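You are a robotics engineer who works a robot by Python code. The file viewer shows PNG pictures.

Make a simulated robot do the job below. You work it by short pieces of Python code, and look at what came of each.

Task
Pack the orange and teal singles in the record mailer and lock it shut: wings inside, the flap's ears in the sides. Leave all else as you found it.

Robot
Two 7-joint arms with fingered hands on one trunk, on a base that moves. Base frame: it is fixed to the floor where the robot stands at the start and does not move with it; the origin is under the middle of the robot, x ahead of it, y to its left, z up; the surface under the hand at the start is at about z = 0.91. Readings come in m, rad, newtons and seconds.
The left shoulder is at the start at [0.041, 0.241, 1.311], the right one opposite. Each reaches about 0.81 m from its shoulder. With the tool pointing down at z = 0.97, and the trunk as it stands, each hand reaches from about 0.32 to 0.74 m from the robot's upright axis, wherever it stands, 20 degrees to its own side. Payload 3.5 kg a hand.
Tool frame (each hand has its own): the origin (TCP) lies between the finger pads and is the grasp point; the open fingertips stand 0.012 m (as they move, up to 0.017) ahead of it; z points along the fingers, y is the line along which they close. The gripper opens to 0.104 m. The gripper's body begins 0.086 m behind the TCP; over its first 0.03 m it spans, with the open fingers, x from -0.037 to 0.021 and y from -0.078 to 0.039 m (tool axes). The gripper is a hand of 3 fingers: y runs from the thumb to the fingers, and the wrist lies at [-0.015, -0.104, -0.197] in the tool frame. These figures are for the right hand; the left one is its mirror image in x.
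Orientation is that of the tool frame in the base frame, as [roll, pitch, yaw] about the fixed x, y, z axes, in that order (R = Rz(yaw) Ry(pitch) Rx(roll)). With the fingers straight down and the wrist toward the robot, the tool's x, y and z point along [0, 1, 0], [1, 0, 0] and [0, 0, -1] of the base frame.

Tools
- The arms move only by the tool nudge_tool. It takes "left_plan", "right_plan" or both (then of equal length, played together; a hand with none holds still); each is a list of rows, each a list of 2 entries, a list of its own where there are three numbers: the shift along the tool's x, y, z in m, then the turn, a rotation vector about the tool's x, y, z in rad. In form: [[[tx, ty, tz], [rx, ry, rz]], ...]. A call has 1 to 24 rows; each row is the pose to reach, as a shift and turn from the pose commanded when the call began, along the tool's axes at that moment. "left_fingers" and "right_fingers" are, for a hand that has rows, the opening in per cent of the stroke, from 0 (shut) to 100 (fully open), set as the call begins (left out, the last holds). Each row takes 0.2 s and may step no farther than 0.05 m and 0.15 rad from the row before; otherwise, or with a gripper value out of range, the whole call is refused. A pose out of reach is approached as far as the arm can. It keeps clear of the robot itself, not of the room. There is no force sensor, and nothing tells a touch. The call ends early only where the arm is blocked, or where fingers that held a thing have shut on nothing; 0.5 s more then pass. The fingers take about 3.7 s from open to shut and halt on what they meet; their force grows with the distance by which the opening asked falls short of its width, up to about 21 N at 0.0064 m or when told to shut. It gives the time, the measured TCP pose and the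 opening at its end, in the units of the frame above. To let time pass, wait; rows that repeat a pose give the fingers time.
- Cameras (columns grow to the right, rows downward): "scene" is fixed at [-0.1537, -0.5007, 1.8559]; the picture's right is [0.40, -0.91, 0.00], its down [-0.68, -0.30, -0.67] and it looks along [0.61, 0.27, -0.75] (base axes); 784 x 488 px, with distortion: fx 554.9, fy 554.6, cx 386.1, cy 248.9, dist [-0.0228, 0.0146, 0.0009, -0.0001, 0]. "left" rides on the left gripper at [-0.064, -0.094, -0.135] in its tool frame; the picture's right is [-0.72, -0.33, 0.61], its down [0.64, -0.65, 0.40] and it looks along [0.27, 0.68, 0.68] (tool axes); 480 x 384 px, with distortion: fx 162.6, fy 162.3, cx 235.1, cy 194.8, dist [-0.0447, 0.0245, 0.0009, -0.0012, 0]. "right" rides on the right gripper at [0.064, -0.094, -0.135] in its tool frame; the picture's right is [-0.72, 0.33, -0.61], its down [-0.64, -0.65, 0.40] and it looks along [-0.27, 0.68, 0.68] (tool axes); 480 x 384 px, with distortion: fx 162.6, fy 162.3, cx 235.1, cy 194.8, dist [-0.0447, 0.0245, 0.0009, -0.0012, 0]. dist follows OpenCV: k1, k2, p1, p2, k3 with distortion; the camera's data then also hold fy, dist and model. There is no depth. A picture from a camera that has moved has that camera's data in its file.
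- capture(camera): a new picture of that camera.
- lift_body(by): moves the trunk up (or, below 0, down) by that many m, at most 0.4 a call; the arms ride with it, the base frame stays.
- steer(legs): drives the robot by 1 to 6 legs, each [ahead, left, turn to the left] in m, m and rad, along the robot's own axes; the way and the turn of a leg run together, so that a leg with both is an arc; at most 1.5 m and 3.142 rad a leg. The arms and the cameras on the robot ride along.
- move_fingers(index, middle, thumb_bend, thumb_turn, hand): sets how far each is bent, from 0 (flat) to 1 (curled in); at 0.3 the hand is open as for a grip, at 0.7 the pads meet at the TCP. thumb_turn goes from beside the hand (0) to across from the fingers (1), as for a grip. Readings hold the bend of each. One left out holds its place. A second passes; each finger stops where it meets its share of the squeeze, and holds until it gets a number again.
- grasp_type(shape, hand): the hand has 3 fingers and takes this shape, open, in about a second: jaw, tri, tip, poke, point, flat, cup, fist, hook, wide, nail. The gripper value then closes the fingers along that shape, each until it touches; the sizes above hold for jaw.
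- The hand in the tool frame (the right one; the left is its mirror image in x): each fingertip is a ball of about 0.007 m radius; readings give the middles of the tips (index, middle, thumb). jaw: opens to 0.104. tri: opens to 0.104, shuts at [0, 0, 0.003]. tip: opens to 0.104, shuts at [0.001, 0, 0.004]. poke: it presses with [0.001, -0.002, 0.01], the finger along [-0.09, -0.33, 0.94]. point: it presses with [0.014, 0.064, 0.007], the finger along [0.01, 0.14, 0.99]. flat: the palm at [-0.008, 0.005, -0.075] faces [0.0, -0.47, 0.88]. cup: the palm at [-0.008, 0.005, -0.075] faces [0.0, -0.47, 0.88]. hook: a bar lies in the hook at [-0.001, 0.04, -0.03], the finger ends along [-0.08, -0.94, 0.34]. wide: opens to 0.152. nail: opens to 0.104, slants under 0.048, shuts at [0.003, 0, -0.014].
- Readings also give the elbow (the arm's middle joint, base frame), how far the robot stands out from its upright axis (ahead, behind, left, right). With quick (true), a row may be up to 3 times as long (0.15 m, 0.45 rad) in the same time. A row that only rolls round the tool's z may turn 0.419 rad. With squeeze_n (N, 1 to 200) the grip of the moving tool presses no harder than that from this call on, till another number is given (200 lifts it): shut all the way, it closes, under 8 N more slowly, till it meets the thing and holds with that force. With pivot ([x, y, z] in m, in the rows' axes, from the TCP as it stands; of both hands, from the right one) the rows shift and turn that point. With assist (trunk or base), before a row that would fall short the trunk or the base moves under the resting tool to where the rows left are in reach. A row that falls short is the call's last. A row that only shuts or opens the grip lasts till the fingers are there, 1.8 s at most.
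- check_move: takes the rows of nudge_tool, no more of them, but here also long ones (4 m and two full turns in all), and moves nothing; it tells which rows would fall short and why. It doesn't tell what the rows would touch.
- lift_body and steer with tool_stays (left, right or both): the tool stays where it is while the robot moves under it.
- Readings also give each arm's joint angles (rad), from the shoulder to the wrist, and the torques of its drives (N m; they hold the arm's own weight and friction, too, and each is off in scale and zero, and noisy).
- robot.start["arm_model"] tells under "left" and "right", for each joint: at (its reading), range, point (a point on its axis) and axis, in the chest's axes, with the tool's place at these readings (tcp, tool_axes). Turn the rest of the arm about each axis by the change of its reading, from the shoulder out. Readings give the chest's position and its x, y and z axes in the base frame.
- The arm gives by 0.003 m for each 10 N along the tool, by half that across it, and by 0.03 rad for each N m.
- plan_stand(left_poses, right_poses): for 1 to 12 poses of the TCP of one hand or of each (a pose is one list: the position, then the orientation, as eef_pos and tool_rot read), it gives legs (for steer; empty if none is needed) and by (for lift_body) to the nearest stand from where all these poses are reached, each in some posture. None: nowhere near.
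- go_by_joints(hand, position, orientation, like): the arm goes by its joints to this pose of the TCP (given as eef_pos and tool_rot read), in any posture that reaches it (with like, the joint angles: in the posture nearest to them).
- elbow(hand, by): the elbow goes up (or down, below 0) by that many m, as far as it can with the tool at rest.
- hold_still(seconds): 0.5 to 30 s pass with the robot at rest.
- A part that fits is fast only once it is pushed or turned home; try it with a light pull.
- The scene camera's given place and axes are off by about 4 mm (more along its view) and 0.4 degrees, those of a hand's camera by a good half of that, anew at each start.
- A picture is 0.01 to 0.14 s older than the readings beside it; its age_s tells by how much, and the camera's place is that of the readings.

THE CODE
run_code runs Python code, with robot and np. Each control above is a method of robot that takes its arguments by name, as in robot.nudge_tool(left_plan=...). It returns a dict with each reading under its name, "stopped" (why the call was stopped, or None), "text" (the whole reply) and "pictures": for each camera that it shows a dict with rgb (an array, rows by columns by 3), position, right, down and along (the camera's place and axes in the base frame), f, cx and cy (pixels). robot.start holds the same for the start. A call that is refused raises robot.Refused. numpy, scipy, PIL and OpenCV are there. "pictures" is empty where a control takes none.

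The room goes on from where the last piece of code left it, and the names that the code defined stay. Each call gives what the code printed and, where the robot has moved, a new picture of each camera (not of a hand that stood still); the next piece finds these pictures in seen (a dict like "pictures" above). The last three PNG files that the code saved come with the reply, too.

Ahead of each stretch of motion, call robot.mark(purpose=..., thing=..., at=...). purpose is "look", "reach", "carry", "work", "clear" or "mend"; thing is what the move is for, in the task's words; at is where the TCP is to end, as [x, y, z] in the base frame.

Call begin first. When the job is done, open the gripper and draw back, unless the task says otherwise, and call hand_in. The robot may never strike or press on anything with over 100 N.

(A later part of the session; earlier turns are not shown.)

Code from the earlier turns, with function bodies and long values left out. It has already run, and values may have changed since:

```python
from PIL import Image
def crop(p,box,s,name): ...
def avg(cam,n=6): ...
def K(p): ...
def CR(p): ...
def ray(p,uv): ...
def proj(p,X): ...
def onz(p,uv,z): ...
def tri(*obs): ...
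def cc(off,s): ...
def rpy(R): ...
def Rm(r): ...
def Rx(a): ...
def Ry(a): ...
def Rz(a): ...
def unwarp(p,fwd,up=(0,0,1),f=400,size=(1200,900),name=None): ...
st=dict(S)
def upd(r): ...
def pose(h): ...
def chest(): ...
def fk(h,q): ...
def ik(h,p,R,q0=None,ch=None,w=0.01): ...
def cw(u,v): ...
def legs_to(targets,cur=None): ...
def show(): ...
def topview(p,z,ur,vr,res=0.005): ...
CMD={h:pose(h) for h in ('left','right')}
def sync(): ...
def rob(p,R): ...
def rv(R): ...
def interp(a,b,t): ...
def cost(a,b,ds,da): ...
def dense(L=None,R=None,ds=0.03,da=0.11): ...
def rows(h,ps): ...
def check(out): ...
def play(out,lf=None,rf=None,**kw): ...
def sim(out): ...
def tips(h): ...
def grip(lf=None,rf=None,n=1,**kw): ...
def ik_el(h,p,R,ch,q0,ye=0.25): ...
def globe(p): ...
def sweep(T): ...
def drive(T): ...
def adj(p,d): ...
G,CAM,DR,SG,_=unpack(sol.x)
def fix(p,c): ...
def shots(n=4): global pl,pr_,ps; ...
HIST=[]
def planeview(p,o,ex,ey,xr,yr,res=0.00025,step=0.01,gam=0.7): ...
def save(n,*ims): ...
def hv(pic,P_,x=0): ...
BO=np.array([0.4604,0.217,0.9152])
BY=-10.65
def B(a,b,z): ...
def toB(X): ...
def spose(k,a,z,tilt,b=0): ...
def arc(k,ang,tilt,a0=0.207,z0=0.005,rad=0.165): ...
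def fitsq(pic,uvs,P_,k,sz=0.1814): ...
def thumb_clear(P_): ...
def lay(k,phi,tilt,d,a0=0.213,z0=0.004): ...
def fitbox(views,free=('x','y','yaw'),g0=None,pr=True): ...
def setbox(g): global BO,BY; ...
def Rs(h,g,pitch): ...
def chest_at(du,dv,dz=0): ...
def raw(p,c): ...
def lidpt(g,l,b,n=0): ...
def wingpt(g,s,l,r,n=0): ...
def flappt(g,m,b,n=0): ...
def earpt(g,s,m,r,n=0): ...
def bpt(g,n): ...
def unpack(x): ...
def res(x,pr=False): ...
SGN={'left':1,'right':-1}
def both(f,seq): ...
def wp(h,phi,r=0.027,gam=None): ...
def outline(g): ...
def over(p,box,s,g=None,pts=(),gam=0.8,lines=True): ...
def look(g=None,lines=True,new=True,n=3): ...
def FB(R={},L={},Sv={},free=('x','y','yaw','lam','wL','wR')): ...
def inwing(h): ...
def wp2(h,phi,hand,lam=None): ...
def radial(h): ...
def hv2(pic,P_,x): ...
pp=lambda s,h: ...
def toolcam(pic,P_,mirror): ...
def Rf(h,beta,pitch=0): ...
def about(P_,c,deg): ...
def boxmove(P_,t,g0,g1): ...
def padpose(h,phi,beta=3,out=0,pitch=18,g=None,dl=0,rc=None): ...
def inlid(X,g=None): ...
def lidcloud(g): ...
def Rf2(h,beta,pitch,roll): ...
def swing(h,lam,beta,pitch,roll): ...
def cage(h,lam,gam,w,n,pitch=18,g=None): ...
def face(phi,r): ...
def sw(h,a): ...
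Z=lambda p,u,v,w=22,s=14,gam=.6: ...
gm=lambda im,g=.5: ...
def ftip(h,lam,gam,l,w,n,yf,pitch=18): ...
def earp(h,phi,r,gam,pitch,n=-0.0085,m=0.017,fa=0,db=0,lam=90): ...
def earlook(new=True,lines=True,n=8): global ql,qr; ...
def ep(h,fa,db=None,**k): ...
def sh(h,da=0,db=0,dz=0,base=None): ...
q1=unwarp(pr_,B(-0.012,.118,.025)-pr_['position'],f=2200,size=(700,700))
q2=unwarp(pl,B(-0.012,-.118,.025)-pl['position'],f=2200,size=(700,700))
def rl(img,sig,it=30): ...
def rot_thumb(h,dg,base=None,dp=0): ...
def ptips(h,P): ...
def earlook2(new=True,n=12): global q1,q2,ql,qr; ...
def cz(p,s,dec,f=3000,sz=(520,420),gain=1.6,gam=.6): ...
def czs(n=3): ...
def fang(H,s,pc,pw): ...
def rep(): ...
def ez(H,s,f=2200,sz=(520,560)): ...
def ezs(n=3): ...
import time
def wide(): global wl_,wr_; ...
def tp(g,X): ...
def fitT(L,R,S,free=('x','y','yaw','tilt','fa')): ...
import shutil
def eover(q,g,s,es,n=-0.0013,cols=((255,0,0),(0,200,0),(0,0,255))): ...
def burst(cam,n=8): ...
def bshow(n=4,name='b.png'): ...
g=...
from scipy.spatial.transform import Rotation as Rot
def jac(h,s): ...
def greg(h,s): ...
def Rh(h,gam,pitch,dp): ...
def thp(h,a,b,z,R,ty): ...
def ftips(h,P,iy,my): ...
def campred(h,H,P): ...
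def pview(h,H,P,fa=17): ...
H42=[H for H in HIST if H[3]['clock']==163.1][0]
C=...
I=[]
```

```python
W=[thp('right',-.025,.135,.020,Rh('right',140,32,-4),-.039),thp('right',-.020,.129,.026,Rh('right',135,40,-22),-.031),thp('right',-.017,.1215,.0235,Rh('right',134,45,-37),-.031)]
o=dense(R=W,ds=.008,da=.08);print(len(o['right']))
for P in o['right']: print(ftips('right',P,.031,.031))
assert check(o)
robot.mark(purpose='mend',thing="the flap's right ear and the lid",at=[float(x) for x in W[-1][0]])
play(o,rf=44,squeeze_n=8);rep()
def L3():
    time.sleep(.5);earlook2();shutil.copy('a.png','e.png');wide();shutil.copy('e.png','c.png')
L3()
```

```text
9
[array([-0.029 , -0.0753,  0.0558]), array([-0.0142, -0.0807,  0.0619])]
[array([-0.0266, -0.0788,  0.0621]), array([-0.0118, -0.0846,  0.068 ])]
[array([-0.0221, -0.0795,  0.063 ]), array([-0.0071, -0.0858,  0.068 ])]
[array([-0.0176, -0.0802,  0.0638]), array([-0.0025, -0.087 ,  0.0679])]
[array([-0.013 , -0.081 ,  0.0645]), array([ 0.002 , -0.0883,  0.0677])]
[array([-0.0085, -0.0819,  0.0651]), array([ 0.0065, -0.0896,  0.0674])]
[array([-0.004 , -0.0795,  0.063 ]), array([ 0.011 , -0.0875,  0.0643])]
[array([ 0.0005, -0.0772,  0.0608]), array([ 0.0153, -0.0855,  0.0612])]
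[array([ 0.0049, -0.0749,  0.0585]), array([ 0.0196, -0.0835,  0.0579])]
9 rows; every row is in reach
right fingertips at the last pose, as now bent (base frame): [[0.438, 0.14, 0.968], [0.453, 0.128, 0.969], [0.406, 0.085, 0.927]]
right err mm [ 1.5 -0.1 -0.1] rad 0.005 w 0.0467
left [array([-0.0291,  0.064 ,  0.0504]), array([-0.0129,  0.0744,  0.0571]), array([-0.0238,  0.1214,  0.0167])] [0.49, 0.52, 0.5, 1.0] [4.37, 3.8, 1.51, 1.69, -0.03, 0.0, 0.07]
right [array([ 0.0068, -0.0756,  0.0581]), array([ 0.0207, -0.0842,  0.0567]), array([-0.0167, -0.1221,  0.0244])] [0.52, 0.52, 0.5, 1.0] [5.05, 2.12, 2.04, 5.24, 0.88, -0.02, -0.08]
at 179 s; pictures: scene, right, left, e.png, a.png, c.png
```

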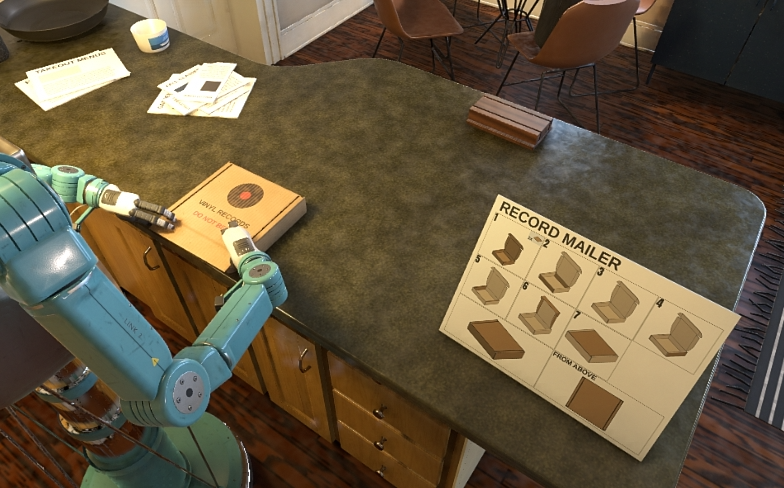

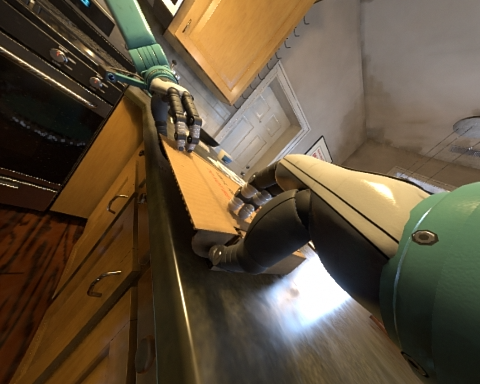

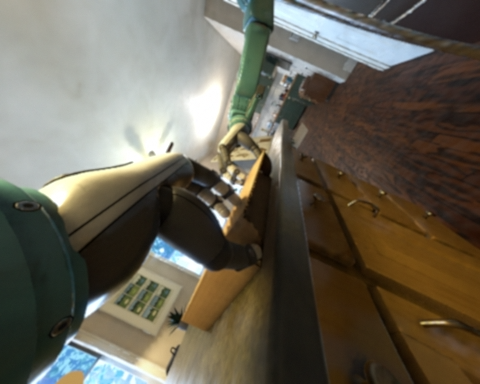

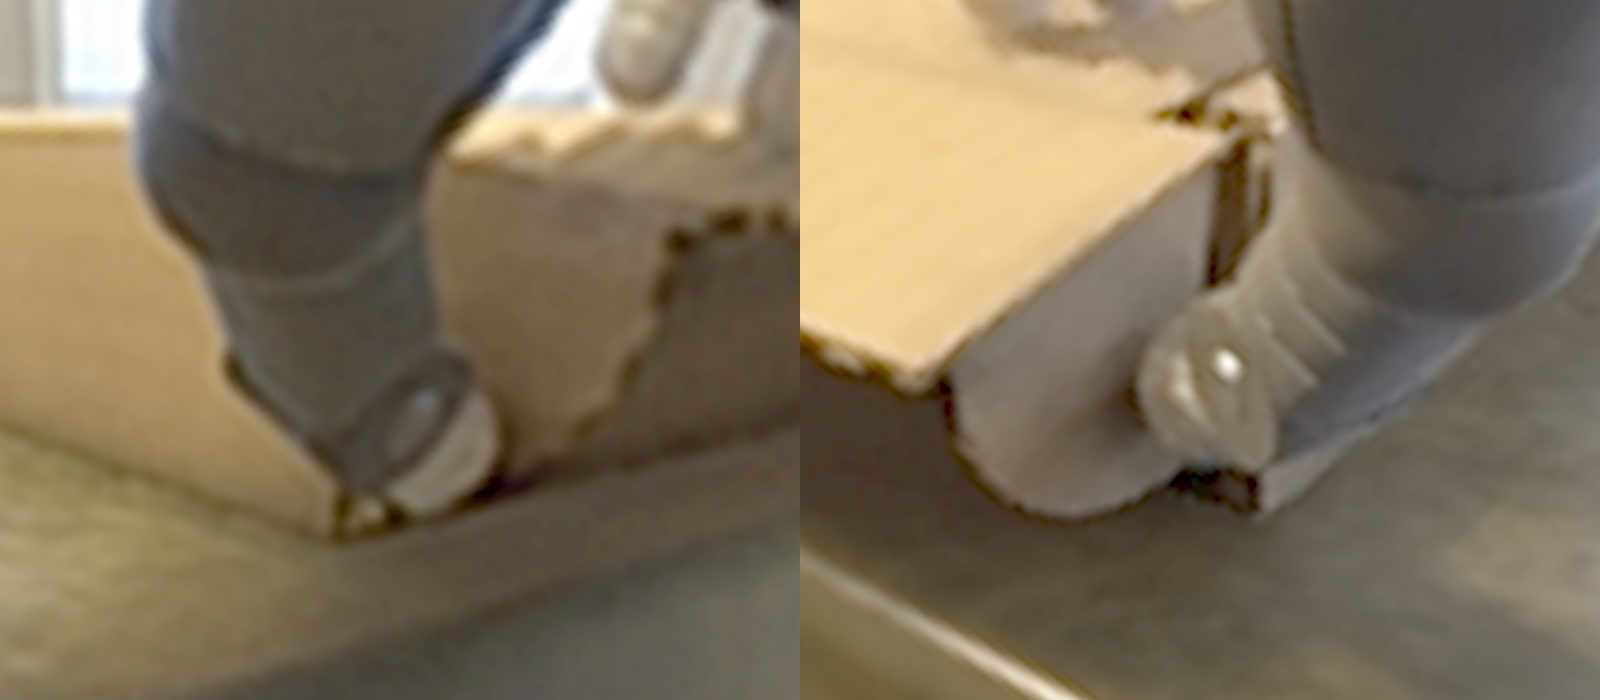

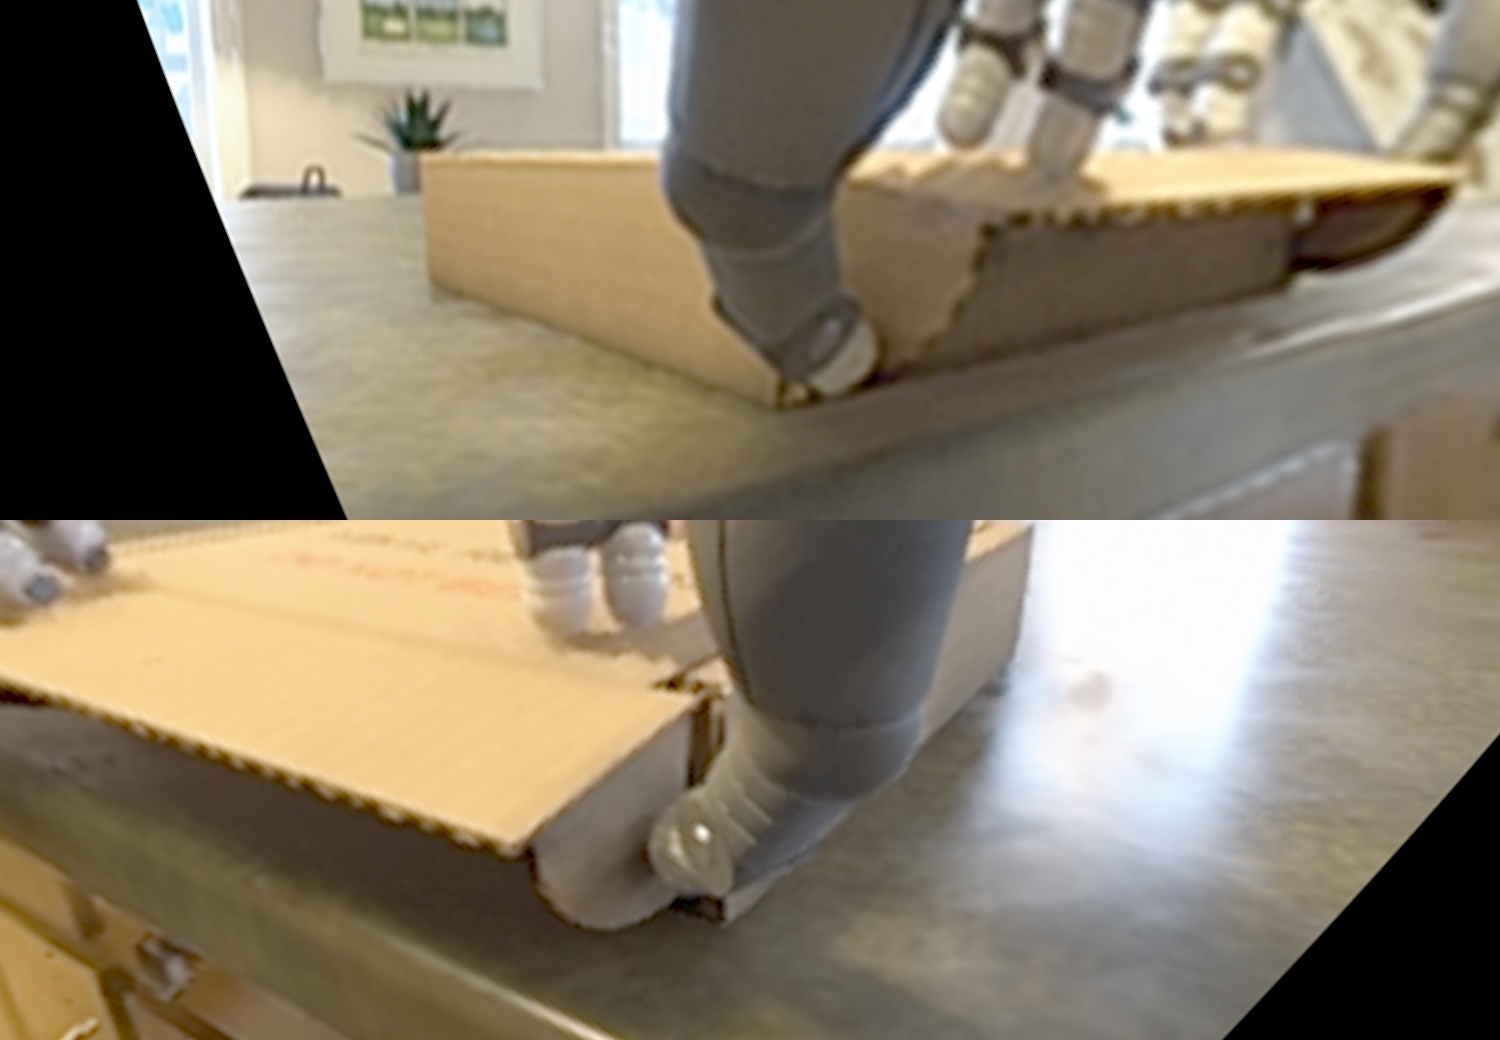

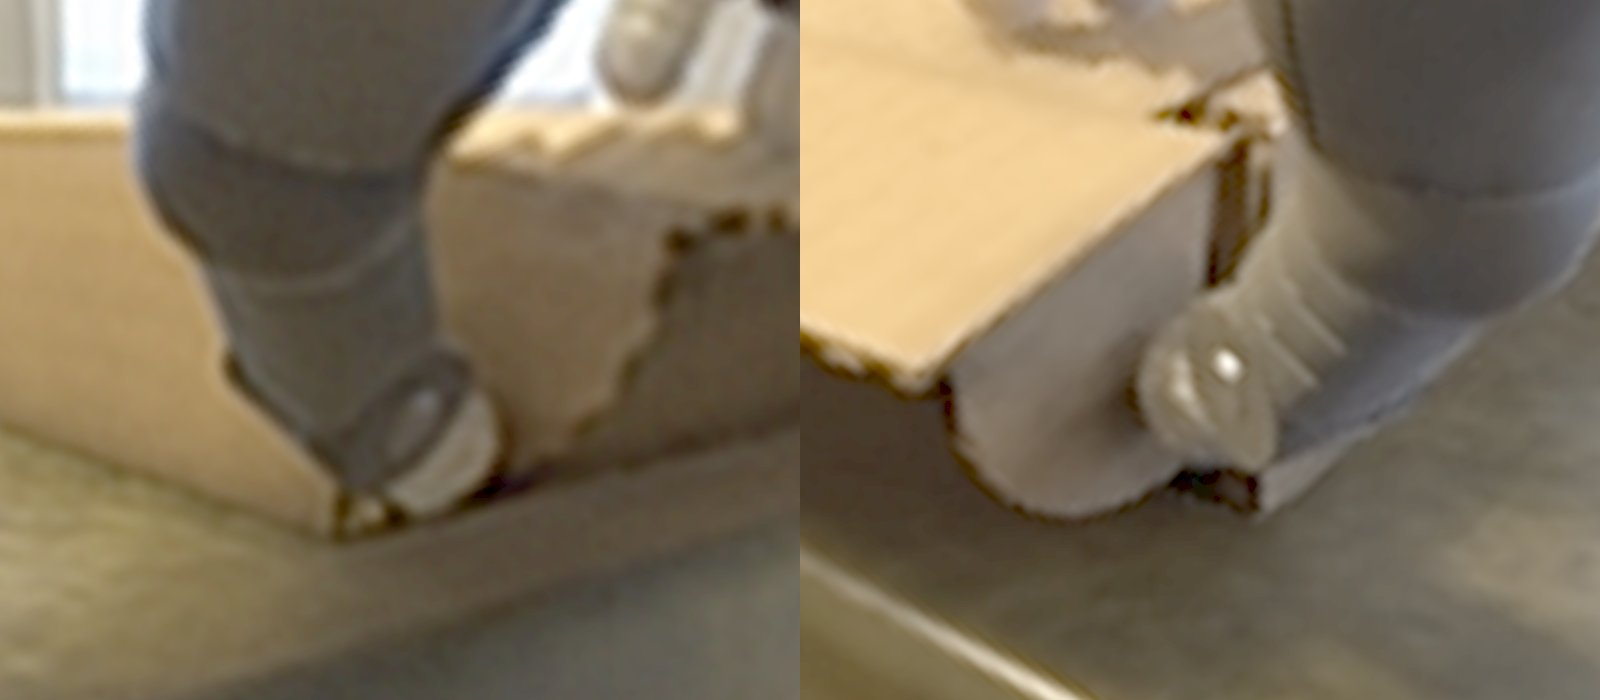

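```python
print(ftips('left',CMD['left'],.0285,.031),toB(CMD['left'][0]+CMD['left'][1]@[0,-.033,.003]))
def LP(gam,dp=28,a=-.021,b=.122,z=.0175,pitch=20): return thp('left',a,b,z,Rh('left',gam,pitch,dp),-.033)
def RP(gam=137.5,a=-.017,b=.1215,z=.0225): return thp('right',a,b,z,Rh('right',gam,45,-37),-.031)
WL=[LP(141,6,z=.018,pitch=25),LP(141,20,z=.019),LP(146,24,z=.0185),LP(152,28)]
WR=[RP(135,z=.023),RP(137.5),RP(),RP()]
o=dense(L=WL,R=WR,ds=.008,da=.07);print(len(o['right']))
for P in o['left']: print(ftips('left',P,.0285,.031))
assert check(o)
robot.mark(purpose='work',thing="the flap's ears",at=[float(x) for x in WL[-1][0]])
play(o,squeeze_n=1);rep()
def L3():
    time.sleep(.5);earlook2();shutil.copy('a.png','e.tmp');shutil.copy('b.png','f.tmp');wide();shutil.copy('e.tmp','c.png');shutil.copy('f.tmp','b.png')
L3()
```

```text
[array([-0.0308,  0.0708,  0.0467]), array([-0.0157,  0.0731,  0.0547])] [-0.0249  0.1229  0.014 ]
9
[array([-0.0302,  0.0714,  0.05  ]), array([-0.0154,  0.0738,  0.0584])]
[array([-0.0298,  0.072 ,  0.0533]), array([-0.0152,  0.0746,  0.062 ])]
[array([-0.0327,  0.0721,  0.0527]), array([-0.0186,  0.0744,  0.0623])]
[array([-0.0356,  0.0722,  0.0521]), array([-0.022 ,  0.0742,  0.0625])]
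[array([-0.0384,  0.0723,  0.0514]), array([-0.0255,  0.074 ,  0.0626])]
[array([-0.0386,  0.0708,  0.0484]), array([-0.0261,  0.0723,  0.0601])]
[array([-0.0388,  0.0693,  0.0455]), array([-0.0268,  0.0705,  0.0577])]
[array([-0.0384,  0.0678,  0.0418]), array([-0.0268,  0.0686,  0.0545])]
[array([-0.038 ,  0.0663,  0.0382]), array([-0.0268,  0.0668,  0.0512])]
9 rows; every row is in reach
left fingertips at the last pose, as now bent (base frame): [[0.417, 0.279, 0.95], [0.432, 0.285, 0.963], [0.444, 0.337, 0.929]]
right fingertips at the last pose, as now bent (base frame): [[0.438, 0.141, 0.966], [0.452, 0.131, 0.966], [0.411, 0.096, 0.935]]
left err mm [0.3 0.2 4.9] rad 0.025 w 0.0549
right err mm [1.3 0.3 1.9] rad 0.004 w 0.0467
left [array([-0.0397,  0.0603,  0.0471]), array([-0.0258,  0.0693,  0.058 ]), array([-0.0213,  0.1228,  0.0218])] [0.48, 0.52, 0.5, 1.0] [1.16, 2.61, 0.45, 0.23, -0.44, -0.5, 0.03]
right [array([ 0.0048, -0.0729,  0.057 ]), array([ 0.019 , -0.0811,  0.0561]), array([-0.0153, -0.1221,  0.0234])] [0.52, 0.52, 0.52, 1.0] [4.34, 2.7, 0.8, 4.01, 0.3, -0.14, 0.03]
at 181 s; pictures: scene, right, left, a.png, c.png, b.png
```

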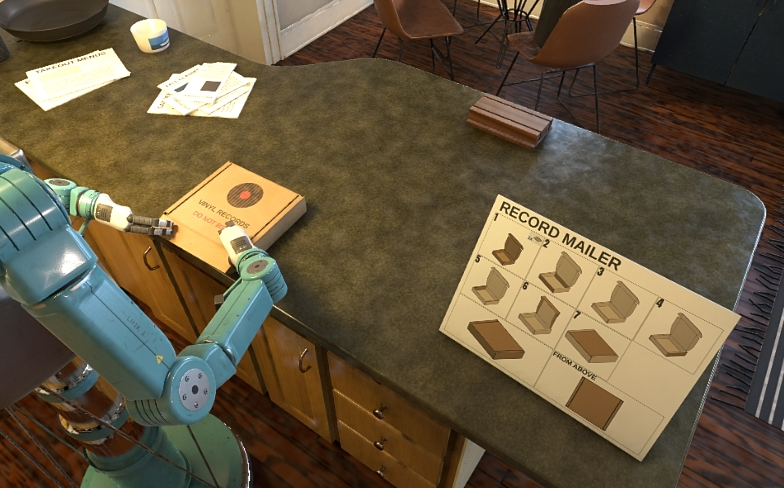

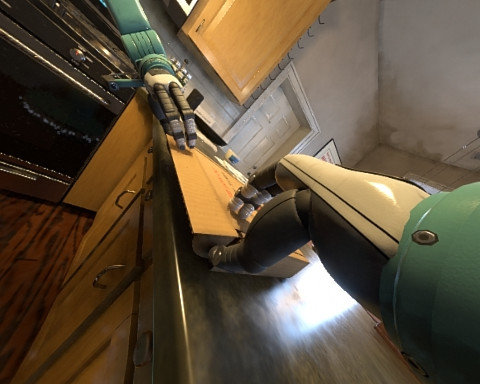

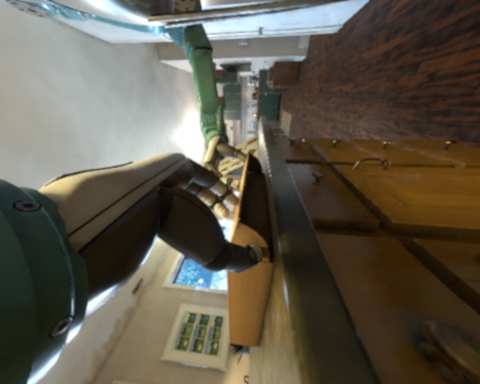

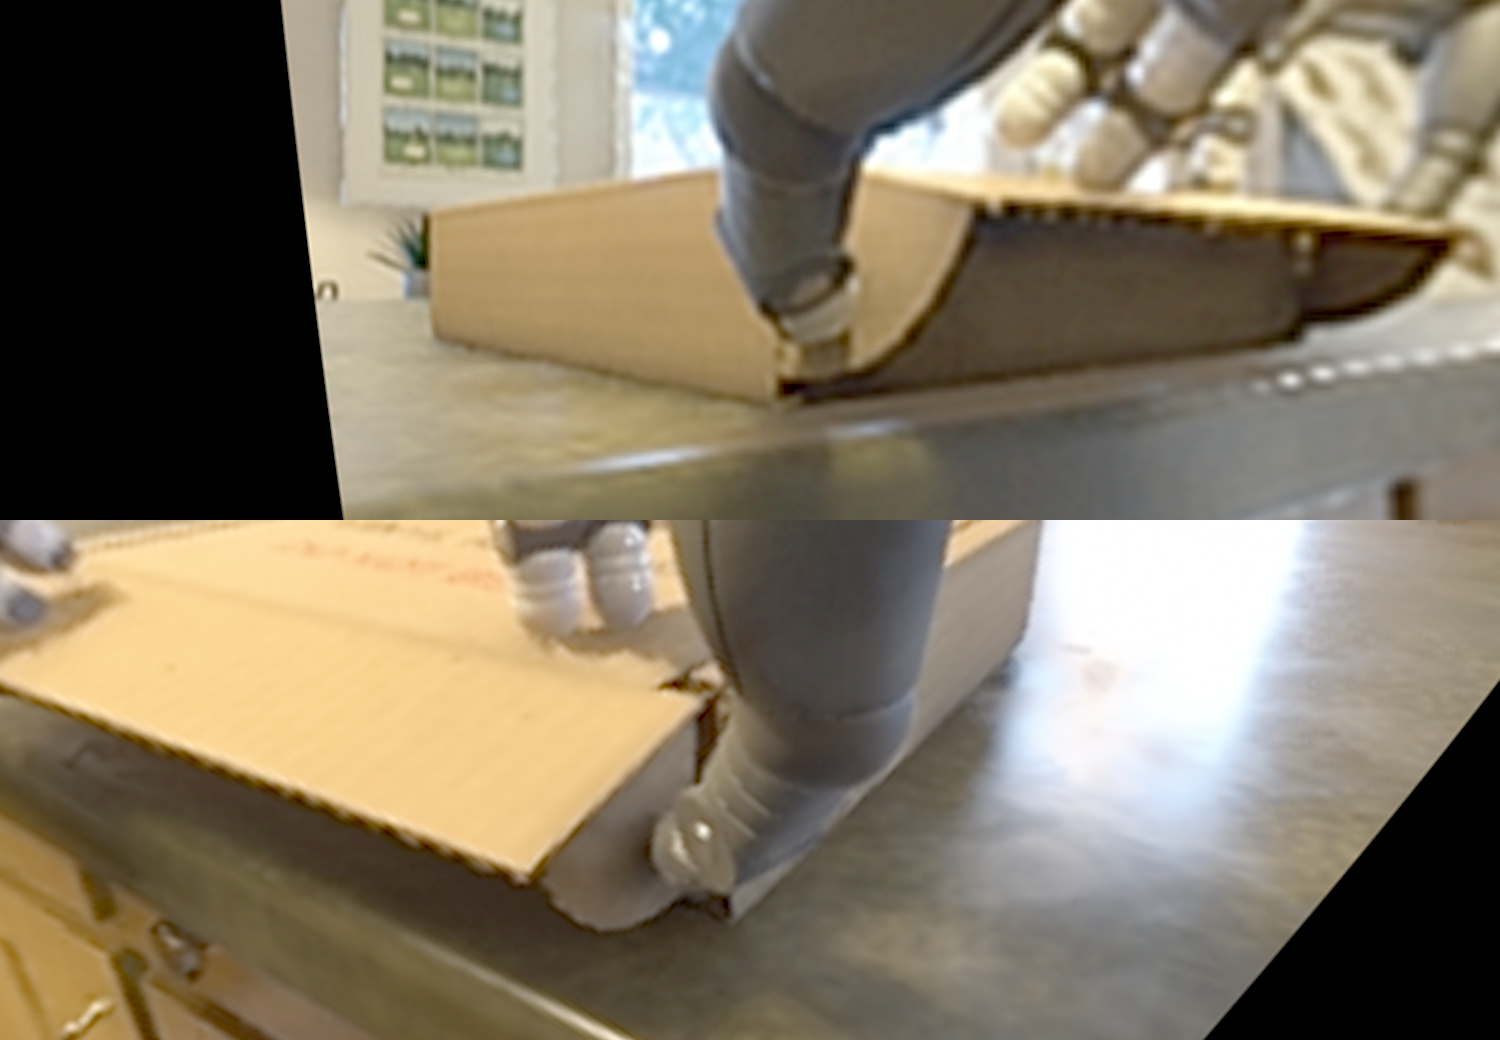

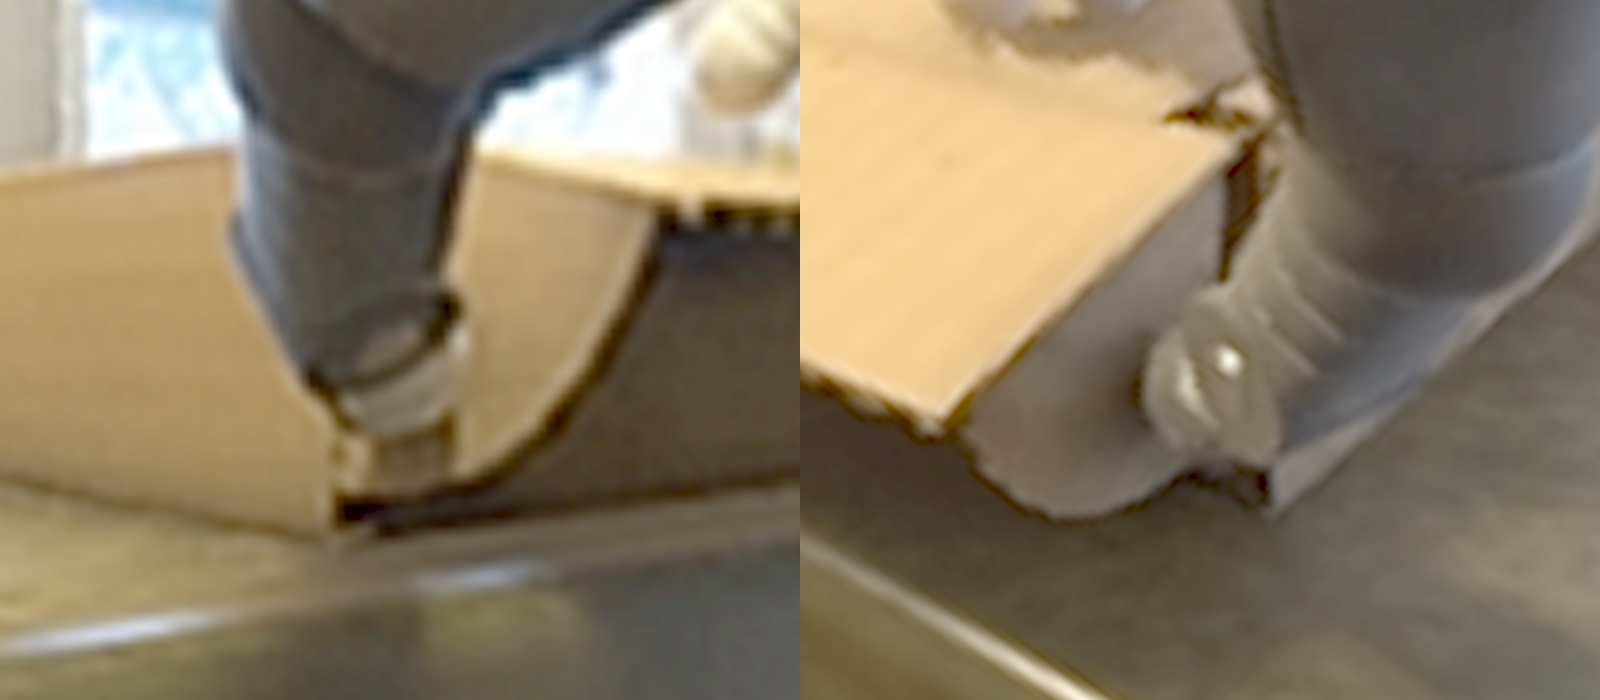

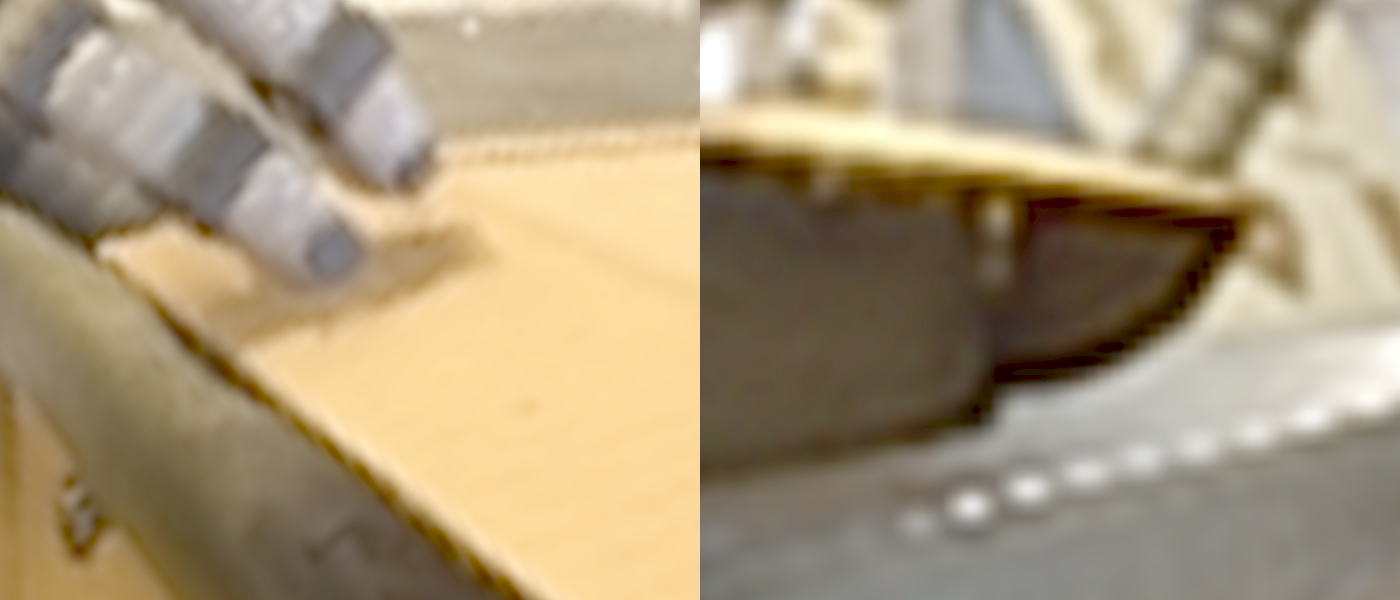

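```python
g=fitT(dict(BtL=(429,212),BbL=(435,338),FbL=(776,403),topL=(975,203),topR=(1460,235),FbR=(1302,340)),dict(BbR=(1026,638),FbR=(733,920),topR=(535,875)),{},free=('x','y','yaw','fa'))
print(toB(np.array([g['x'],g['y'],g['z']])))
def zz(name='a.png'):
    I=[]
    for s,p,gain in ((1,dict(pl,rgb=rl(pl['rgb'],0.9,20)),1.5),(-1,pr_,3)):
        q=unwarp(p,B(-0.006,s*.117,.022)-p['position'],f=3000,size=(780,900));I.append((255*np.clip(q['rgb']/255*gain,0,1)**.55).astype(np.uint8))
        print(s,'px per mm: a',(proj(q,B(-.001,s*.12,.005))-proj(q,B(0,s*.12,.005))).round(1),'b',(proj(q,B(0,s*.119,.005))-proj(q,B(0,s*.12,.005))).round(1))
    Image.fromarray(np.hstack(I)).save(name)
zz()
```

```text
{'x': np.float64(0.4464), 'y': np.float64(0.2122), 'yaw': np.float64(-8.864), 'fa': np.float64(12.717)} [ 2.4  2.9  0.8  1.6 -1.6  1.6  1.9  3.1  2.4  2.5  0.3  2.7 -0.3  0.4  1.  -3.  -0.9 -4.3]
[ 0.0002 -0.0013  0.    ]
1 px per mm: a [[10.2  1.5]] b [[13.1 -1.3]]
-1 px per mm: a [[-8.8  7.3]] b [[-13.6  -4.9]]
at 181 s; pictures: a.png
```

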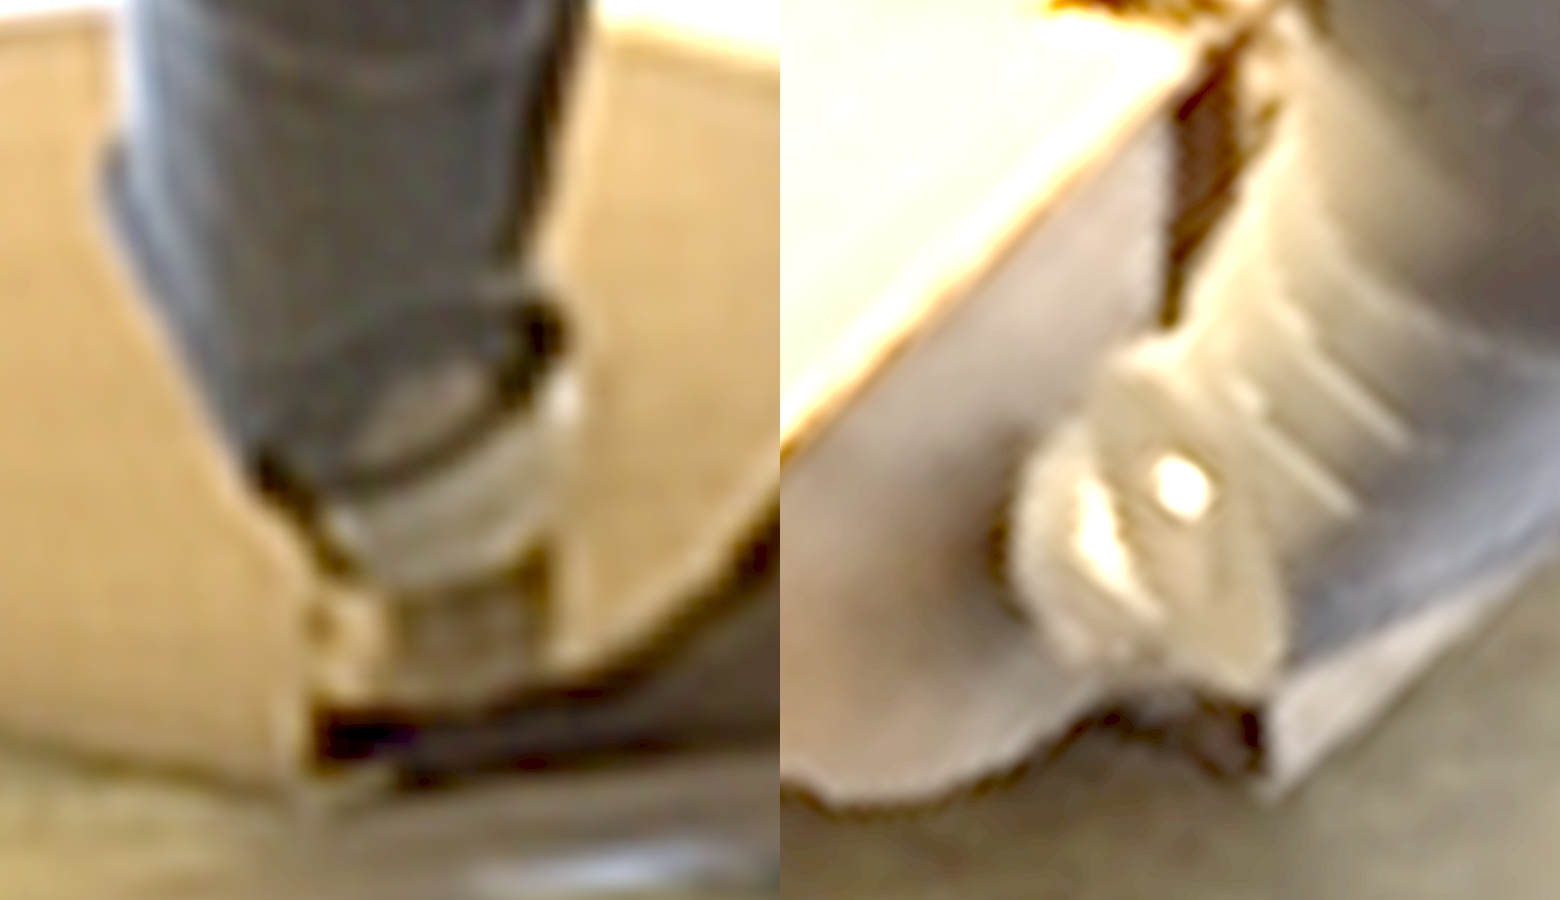

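```python
WL=[LP(152,28,b=.1194),LP(152,28,b=.1194,z=.0165),LP(155,34,a=-.0185,b=.1196,z=.0125)]
WR=[RP(b=.1230),RP(b=.1230),RP(b=.1230)]
o=dense(L=WL,R=WR,ds=.002,da=.03);print(len(o['right']),ftips('left',WL[-1],.0285,.031))
assert check(o)
robot.mark(purpose='work',thing="the flap's ears",at=[float(x) for x in WL[-1][0]])
play(o);rep()
L3();zz('c.png')
```

```text
7 [array([-0.0359,  0.0626,  0.0288]), array([-0.0262,  0.0628,  0.043 ])]
7 rows; every row is in reach
left fingertips at the last pose, as now bent (base frame): [[0.419, 0.274, 0.943], [0.431, 0.281, 0.955], [0.447, 0.335, 0.923]]
right fingertips at the last pose, as now bent (base frame): [[0.438, 0.14, 0.966], [0.452, 0.129, 0.966], [0.412, 0.093, 0.933]]
left err mm [-1.2  0.6  5.8] rad 0.04 w 0.0609
right err mm [1.3 1.5 1.6] rad 0.006 w 0.046
left [array([-0.0379,  0.0526,  0.0466]), array([-0.0273,  0.0657,  0.0512]), array([-0.0201,  0.1204,  0.0174])] [0.44, 0.52, 0.5, 1.0] [0.7, 2.33, 0.34, -1.02, -0.8, -1.31, 0.01]
right [array([ 0.0046, -0.0732,  0.0567]), array([ 0.0188, -0.0814,  0.0558]), array([-0.0155, -0.121 ,  0.0242])] [0.52, 0.52, 0.53, 1.0] [3.92, 2.67, 0.77, 3.78, 0.28, -0.3, 0.11]
1 px per mm: a [[10.1  0.6]] b [[13.7 -0.4]]
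-1 px per mm: a [[-8.8  7.2]] b [[-13.6  -4.9]]
at 183 s; pictures: scene, left, a.png, b.png, c.png
```

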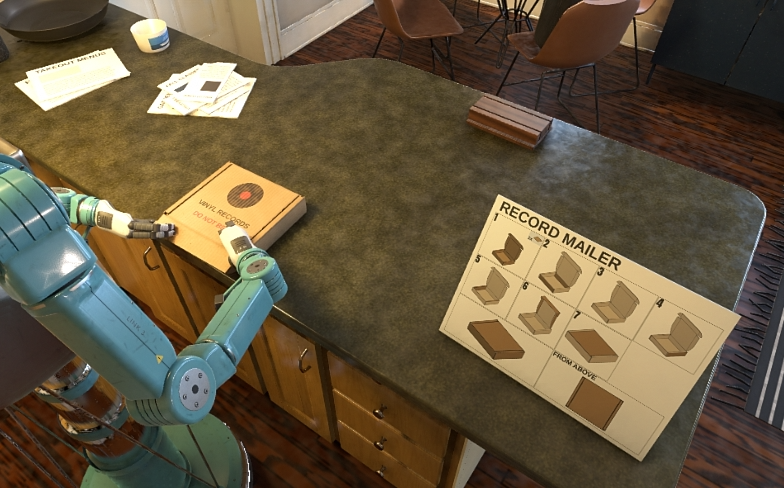

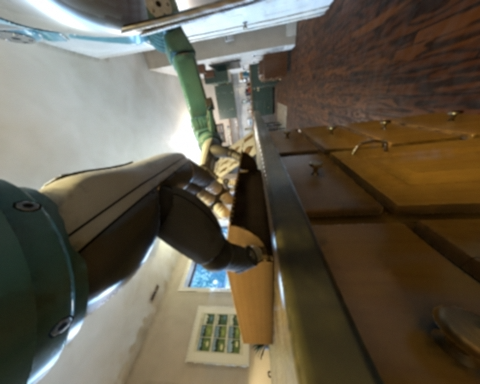

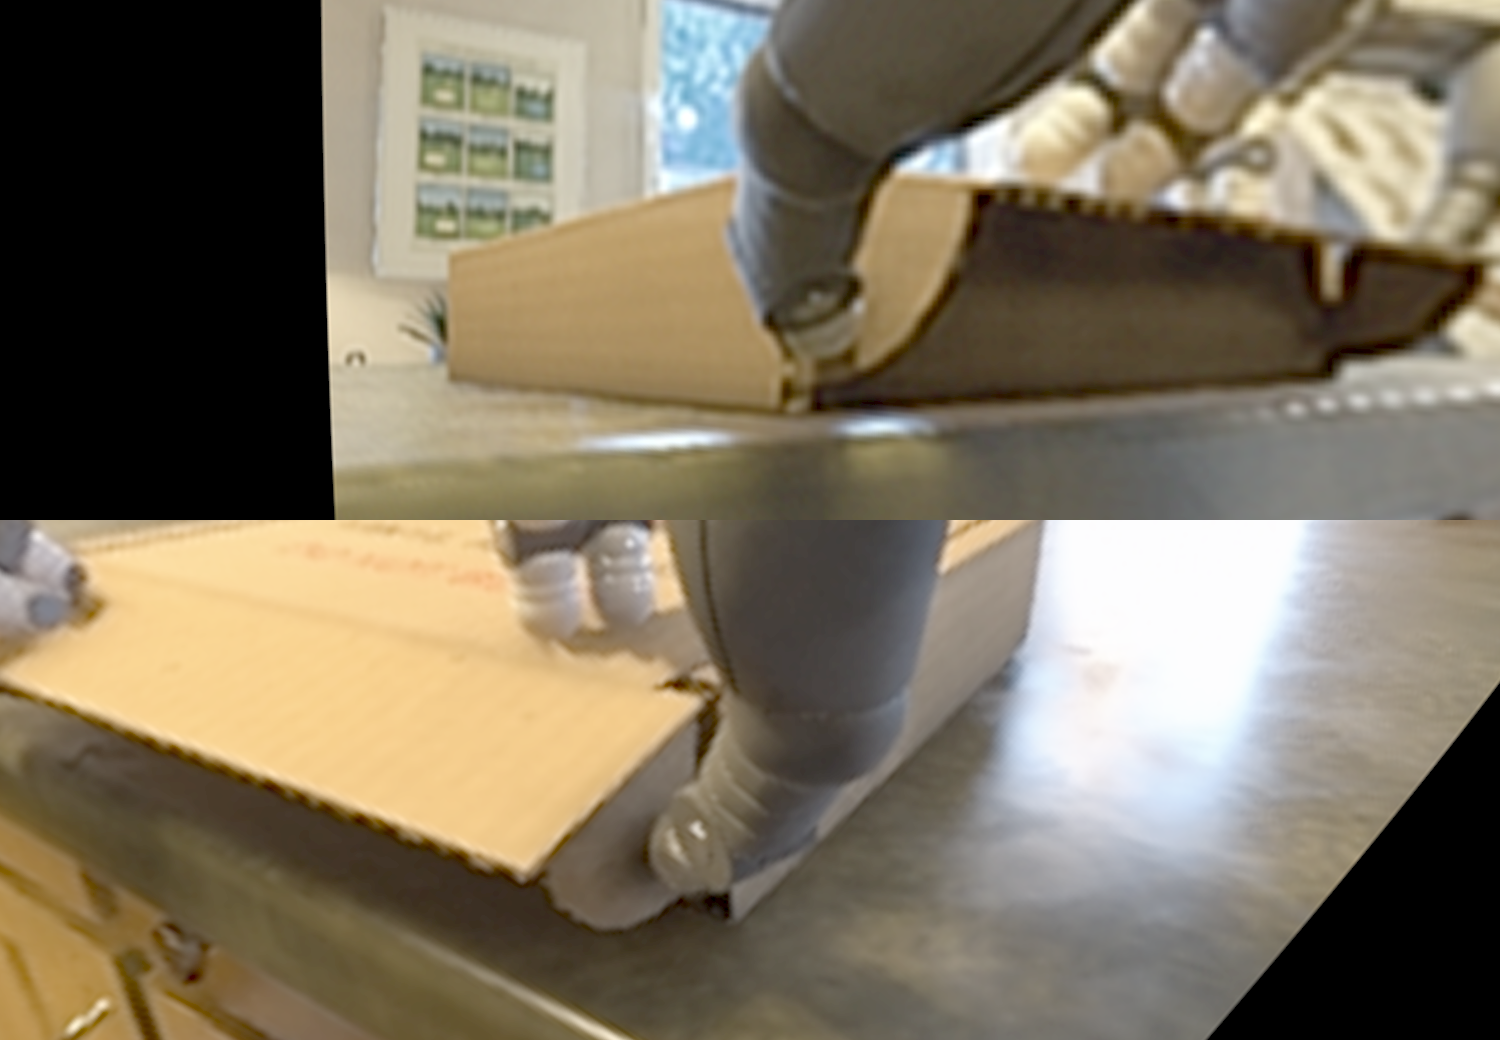

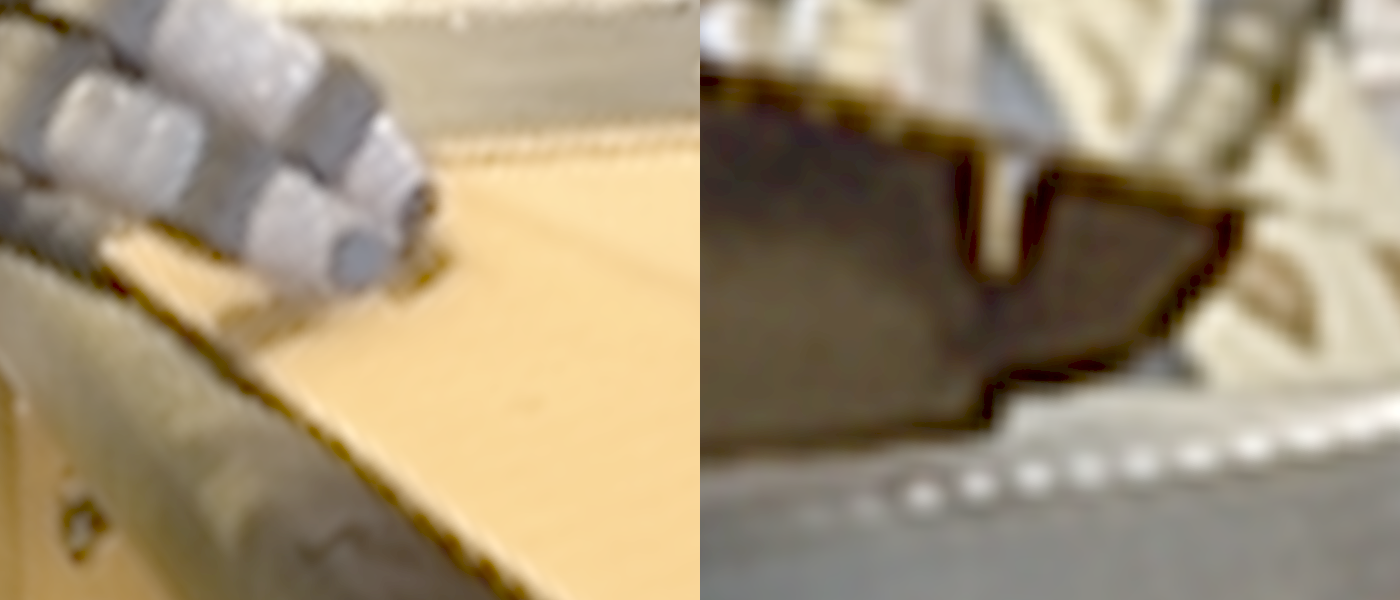

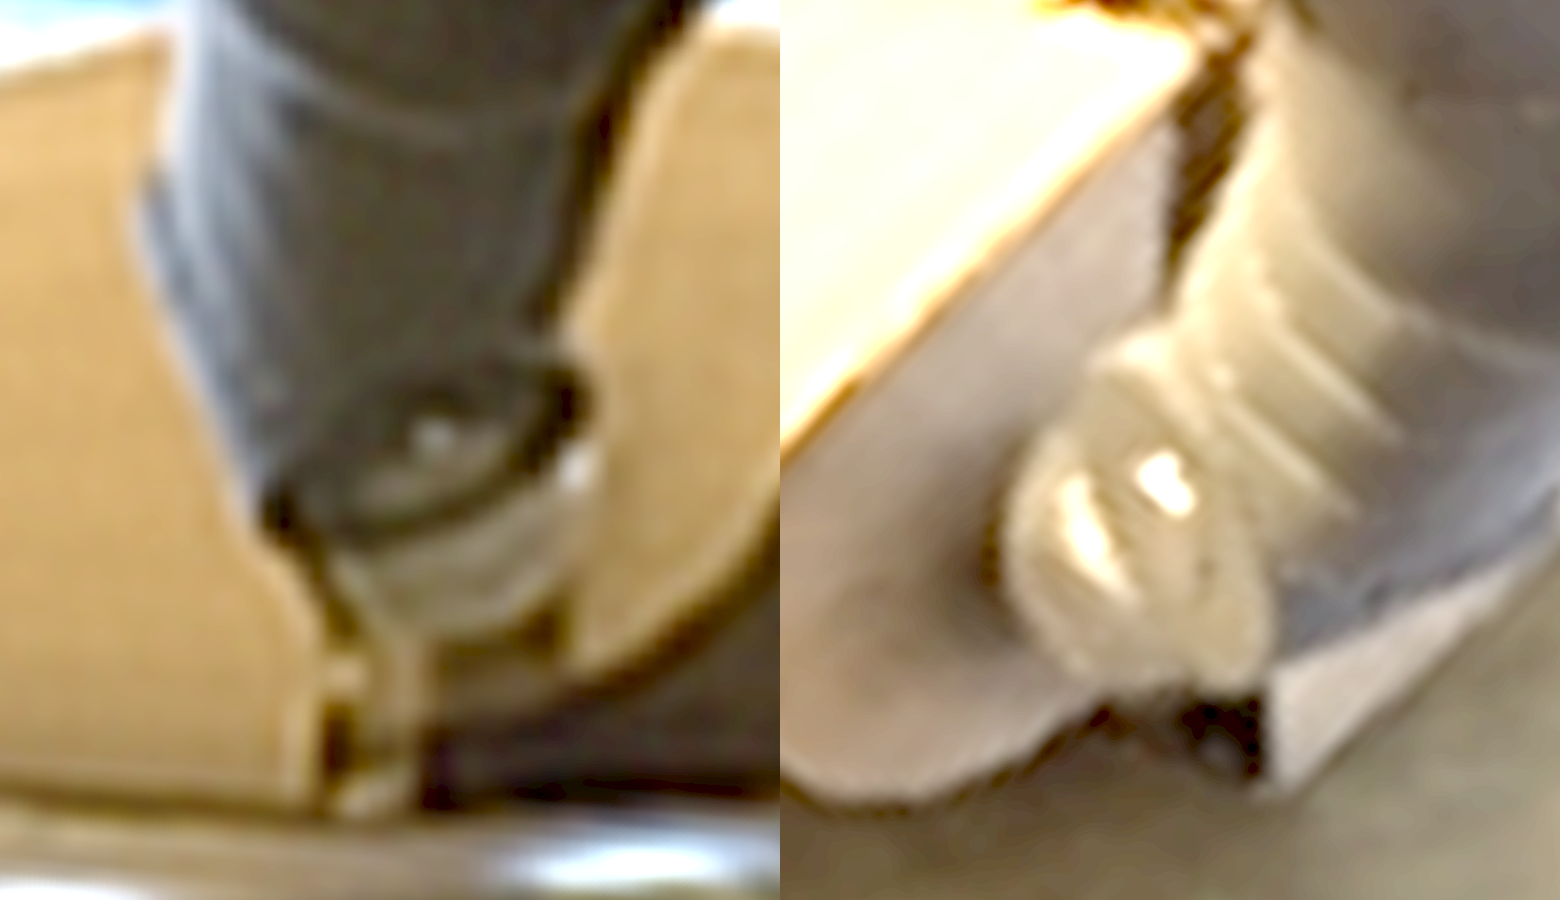

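```python
print(st['left_fingertips'][2],st['right_fingertips'][2])
r=upd(robot.move_fingers(thumb_bend=0.502,hand='right'));print(r['stopped']);rep()
r=upd(robot.move_fingers(thumb_bend=0.493,hand='left'));print(r['stopped']);rep()
print(st['left_fingertips'][2],st['right_fingertips'][2])
L3();zz('c.png')
```

```text
[-0.0005, -0.0337, 0.0019] [-0.0002, -0.0305, 0.0031]
None
left [array([-0.0382,  0.0535,  0.0469]), array([-0.0272,  0.0647,  0.0526]), array([-0.0198,  0.1201,  0.0171])] [0.43, 0.52, 0.5, 1.0] [0.81, 2.82, 0.36, -0.86, -0.75, -1.28, 0.11]
right [array([ 0.0033, -0.0731,  0.0565]), array([ 0.0178, -0.0812,  0.058 ]), array([-0.0189, -0.1239,  0.0229])] [0.52, 0.52, 0.51, 1.0] [4.99, 3.17, 1.52, 4.47, 0.31, 0.06, 0.01]
None
left [array([-0.0386,  0.0512,  0.0472]), array([-0.028 ,  0.0643,  0.0528]), array([-0.0187,  0.1219,  0.0175])] [0.42, 0.52, 0.5, 1.0] [2.07, 2.78, 0.51, -0.32, -0.54, -1.08, 0.25]
right [array([ 0.0034, -0.0732,  0.0565]), array([ 0.0179, -0.0812,  0.058 ]), array([-0.0186, -0.1241,  0.0229])] [0.52, 0.52, 0.51, 1.0] [4.75, 3.3, 2.2, 4.13, 0.41, 0.12, -0.09]
[0.0018, -0.0361, 0.0022] [0.0, -0.0342, 0.0023]
1 px per mm: a [[10.2  0.4]] b [[13.8 -0.3]]
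-1 px per mm: a [[-8.6  7.3]] b [[-13.7  -4.8]]
at 185 s; pictures: scene, right, left, a.png, b.png, c.png
```

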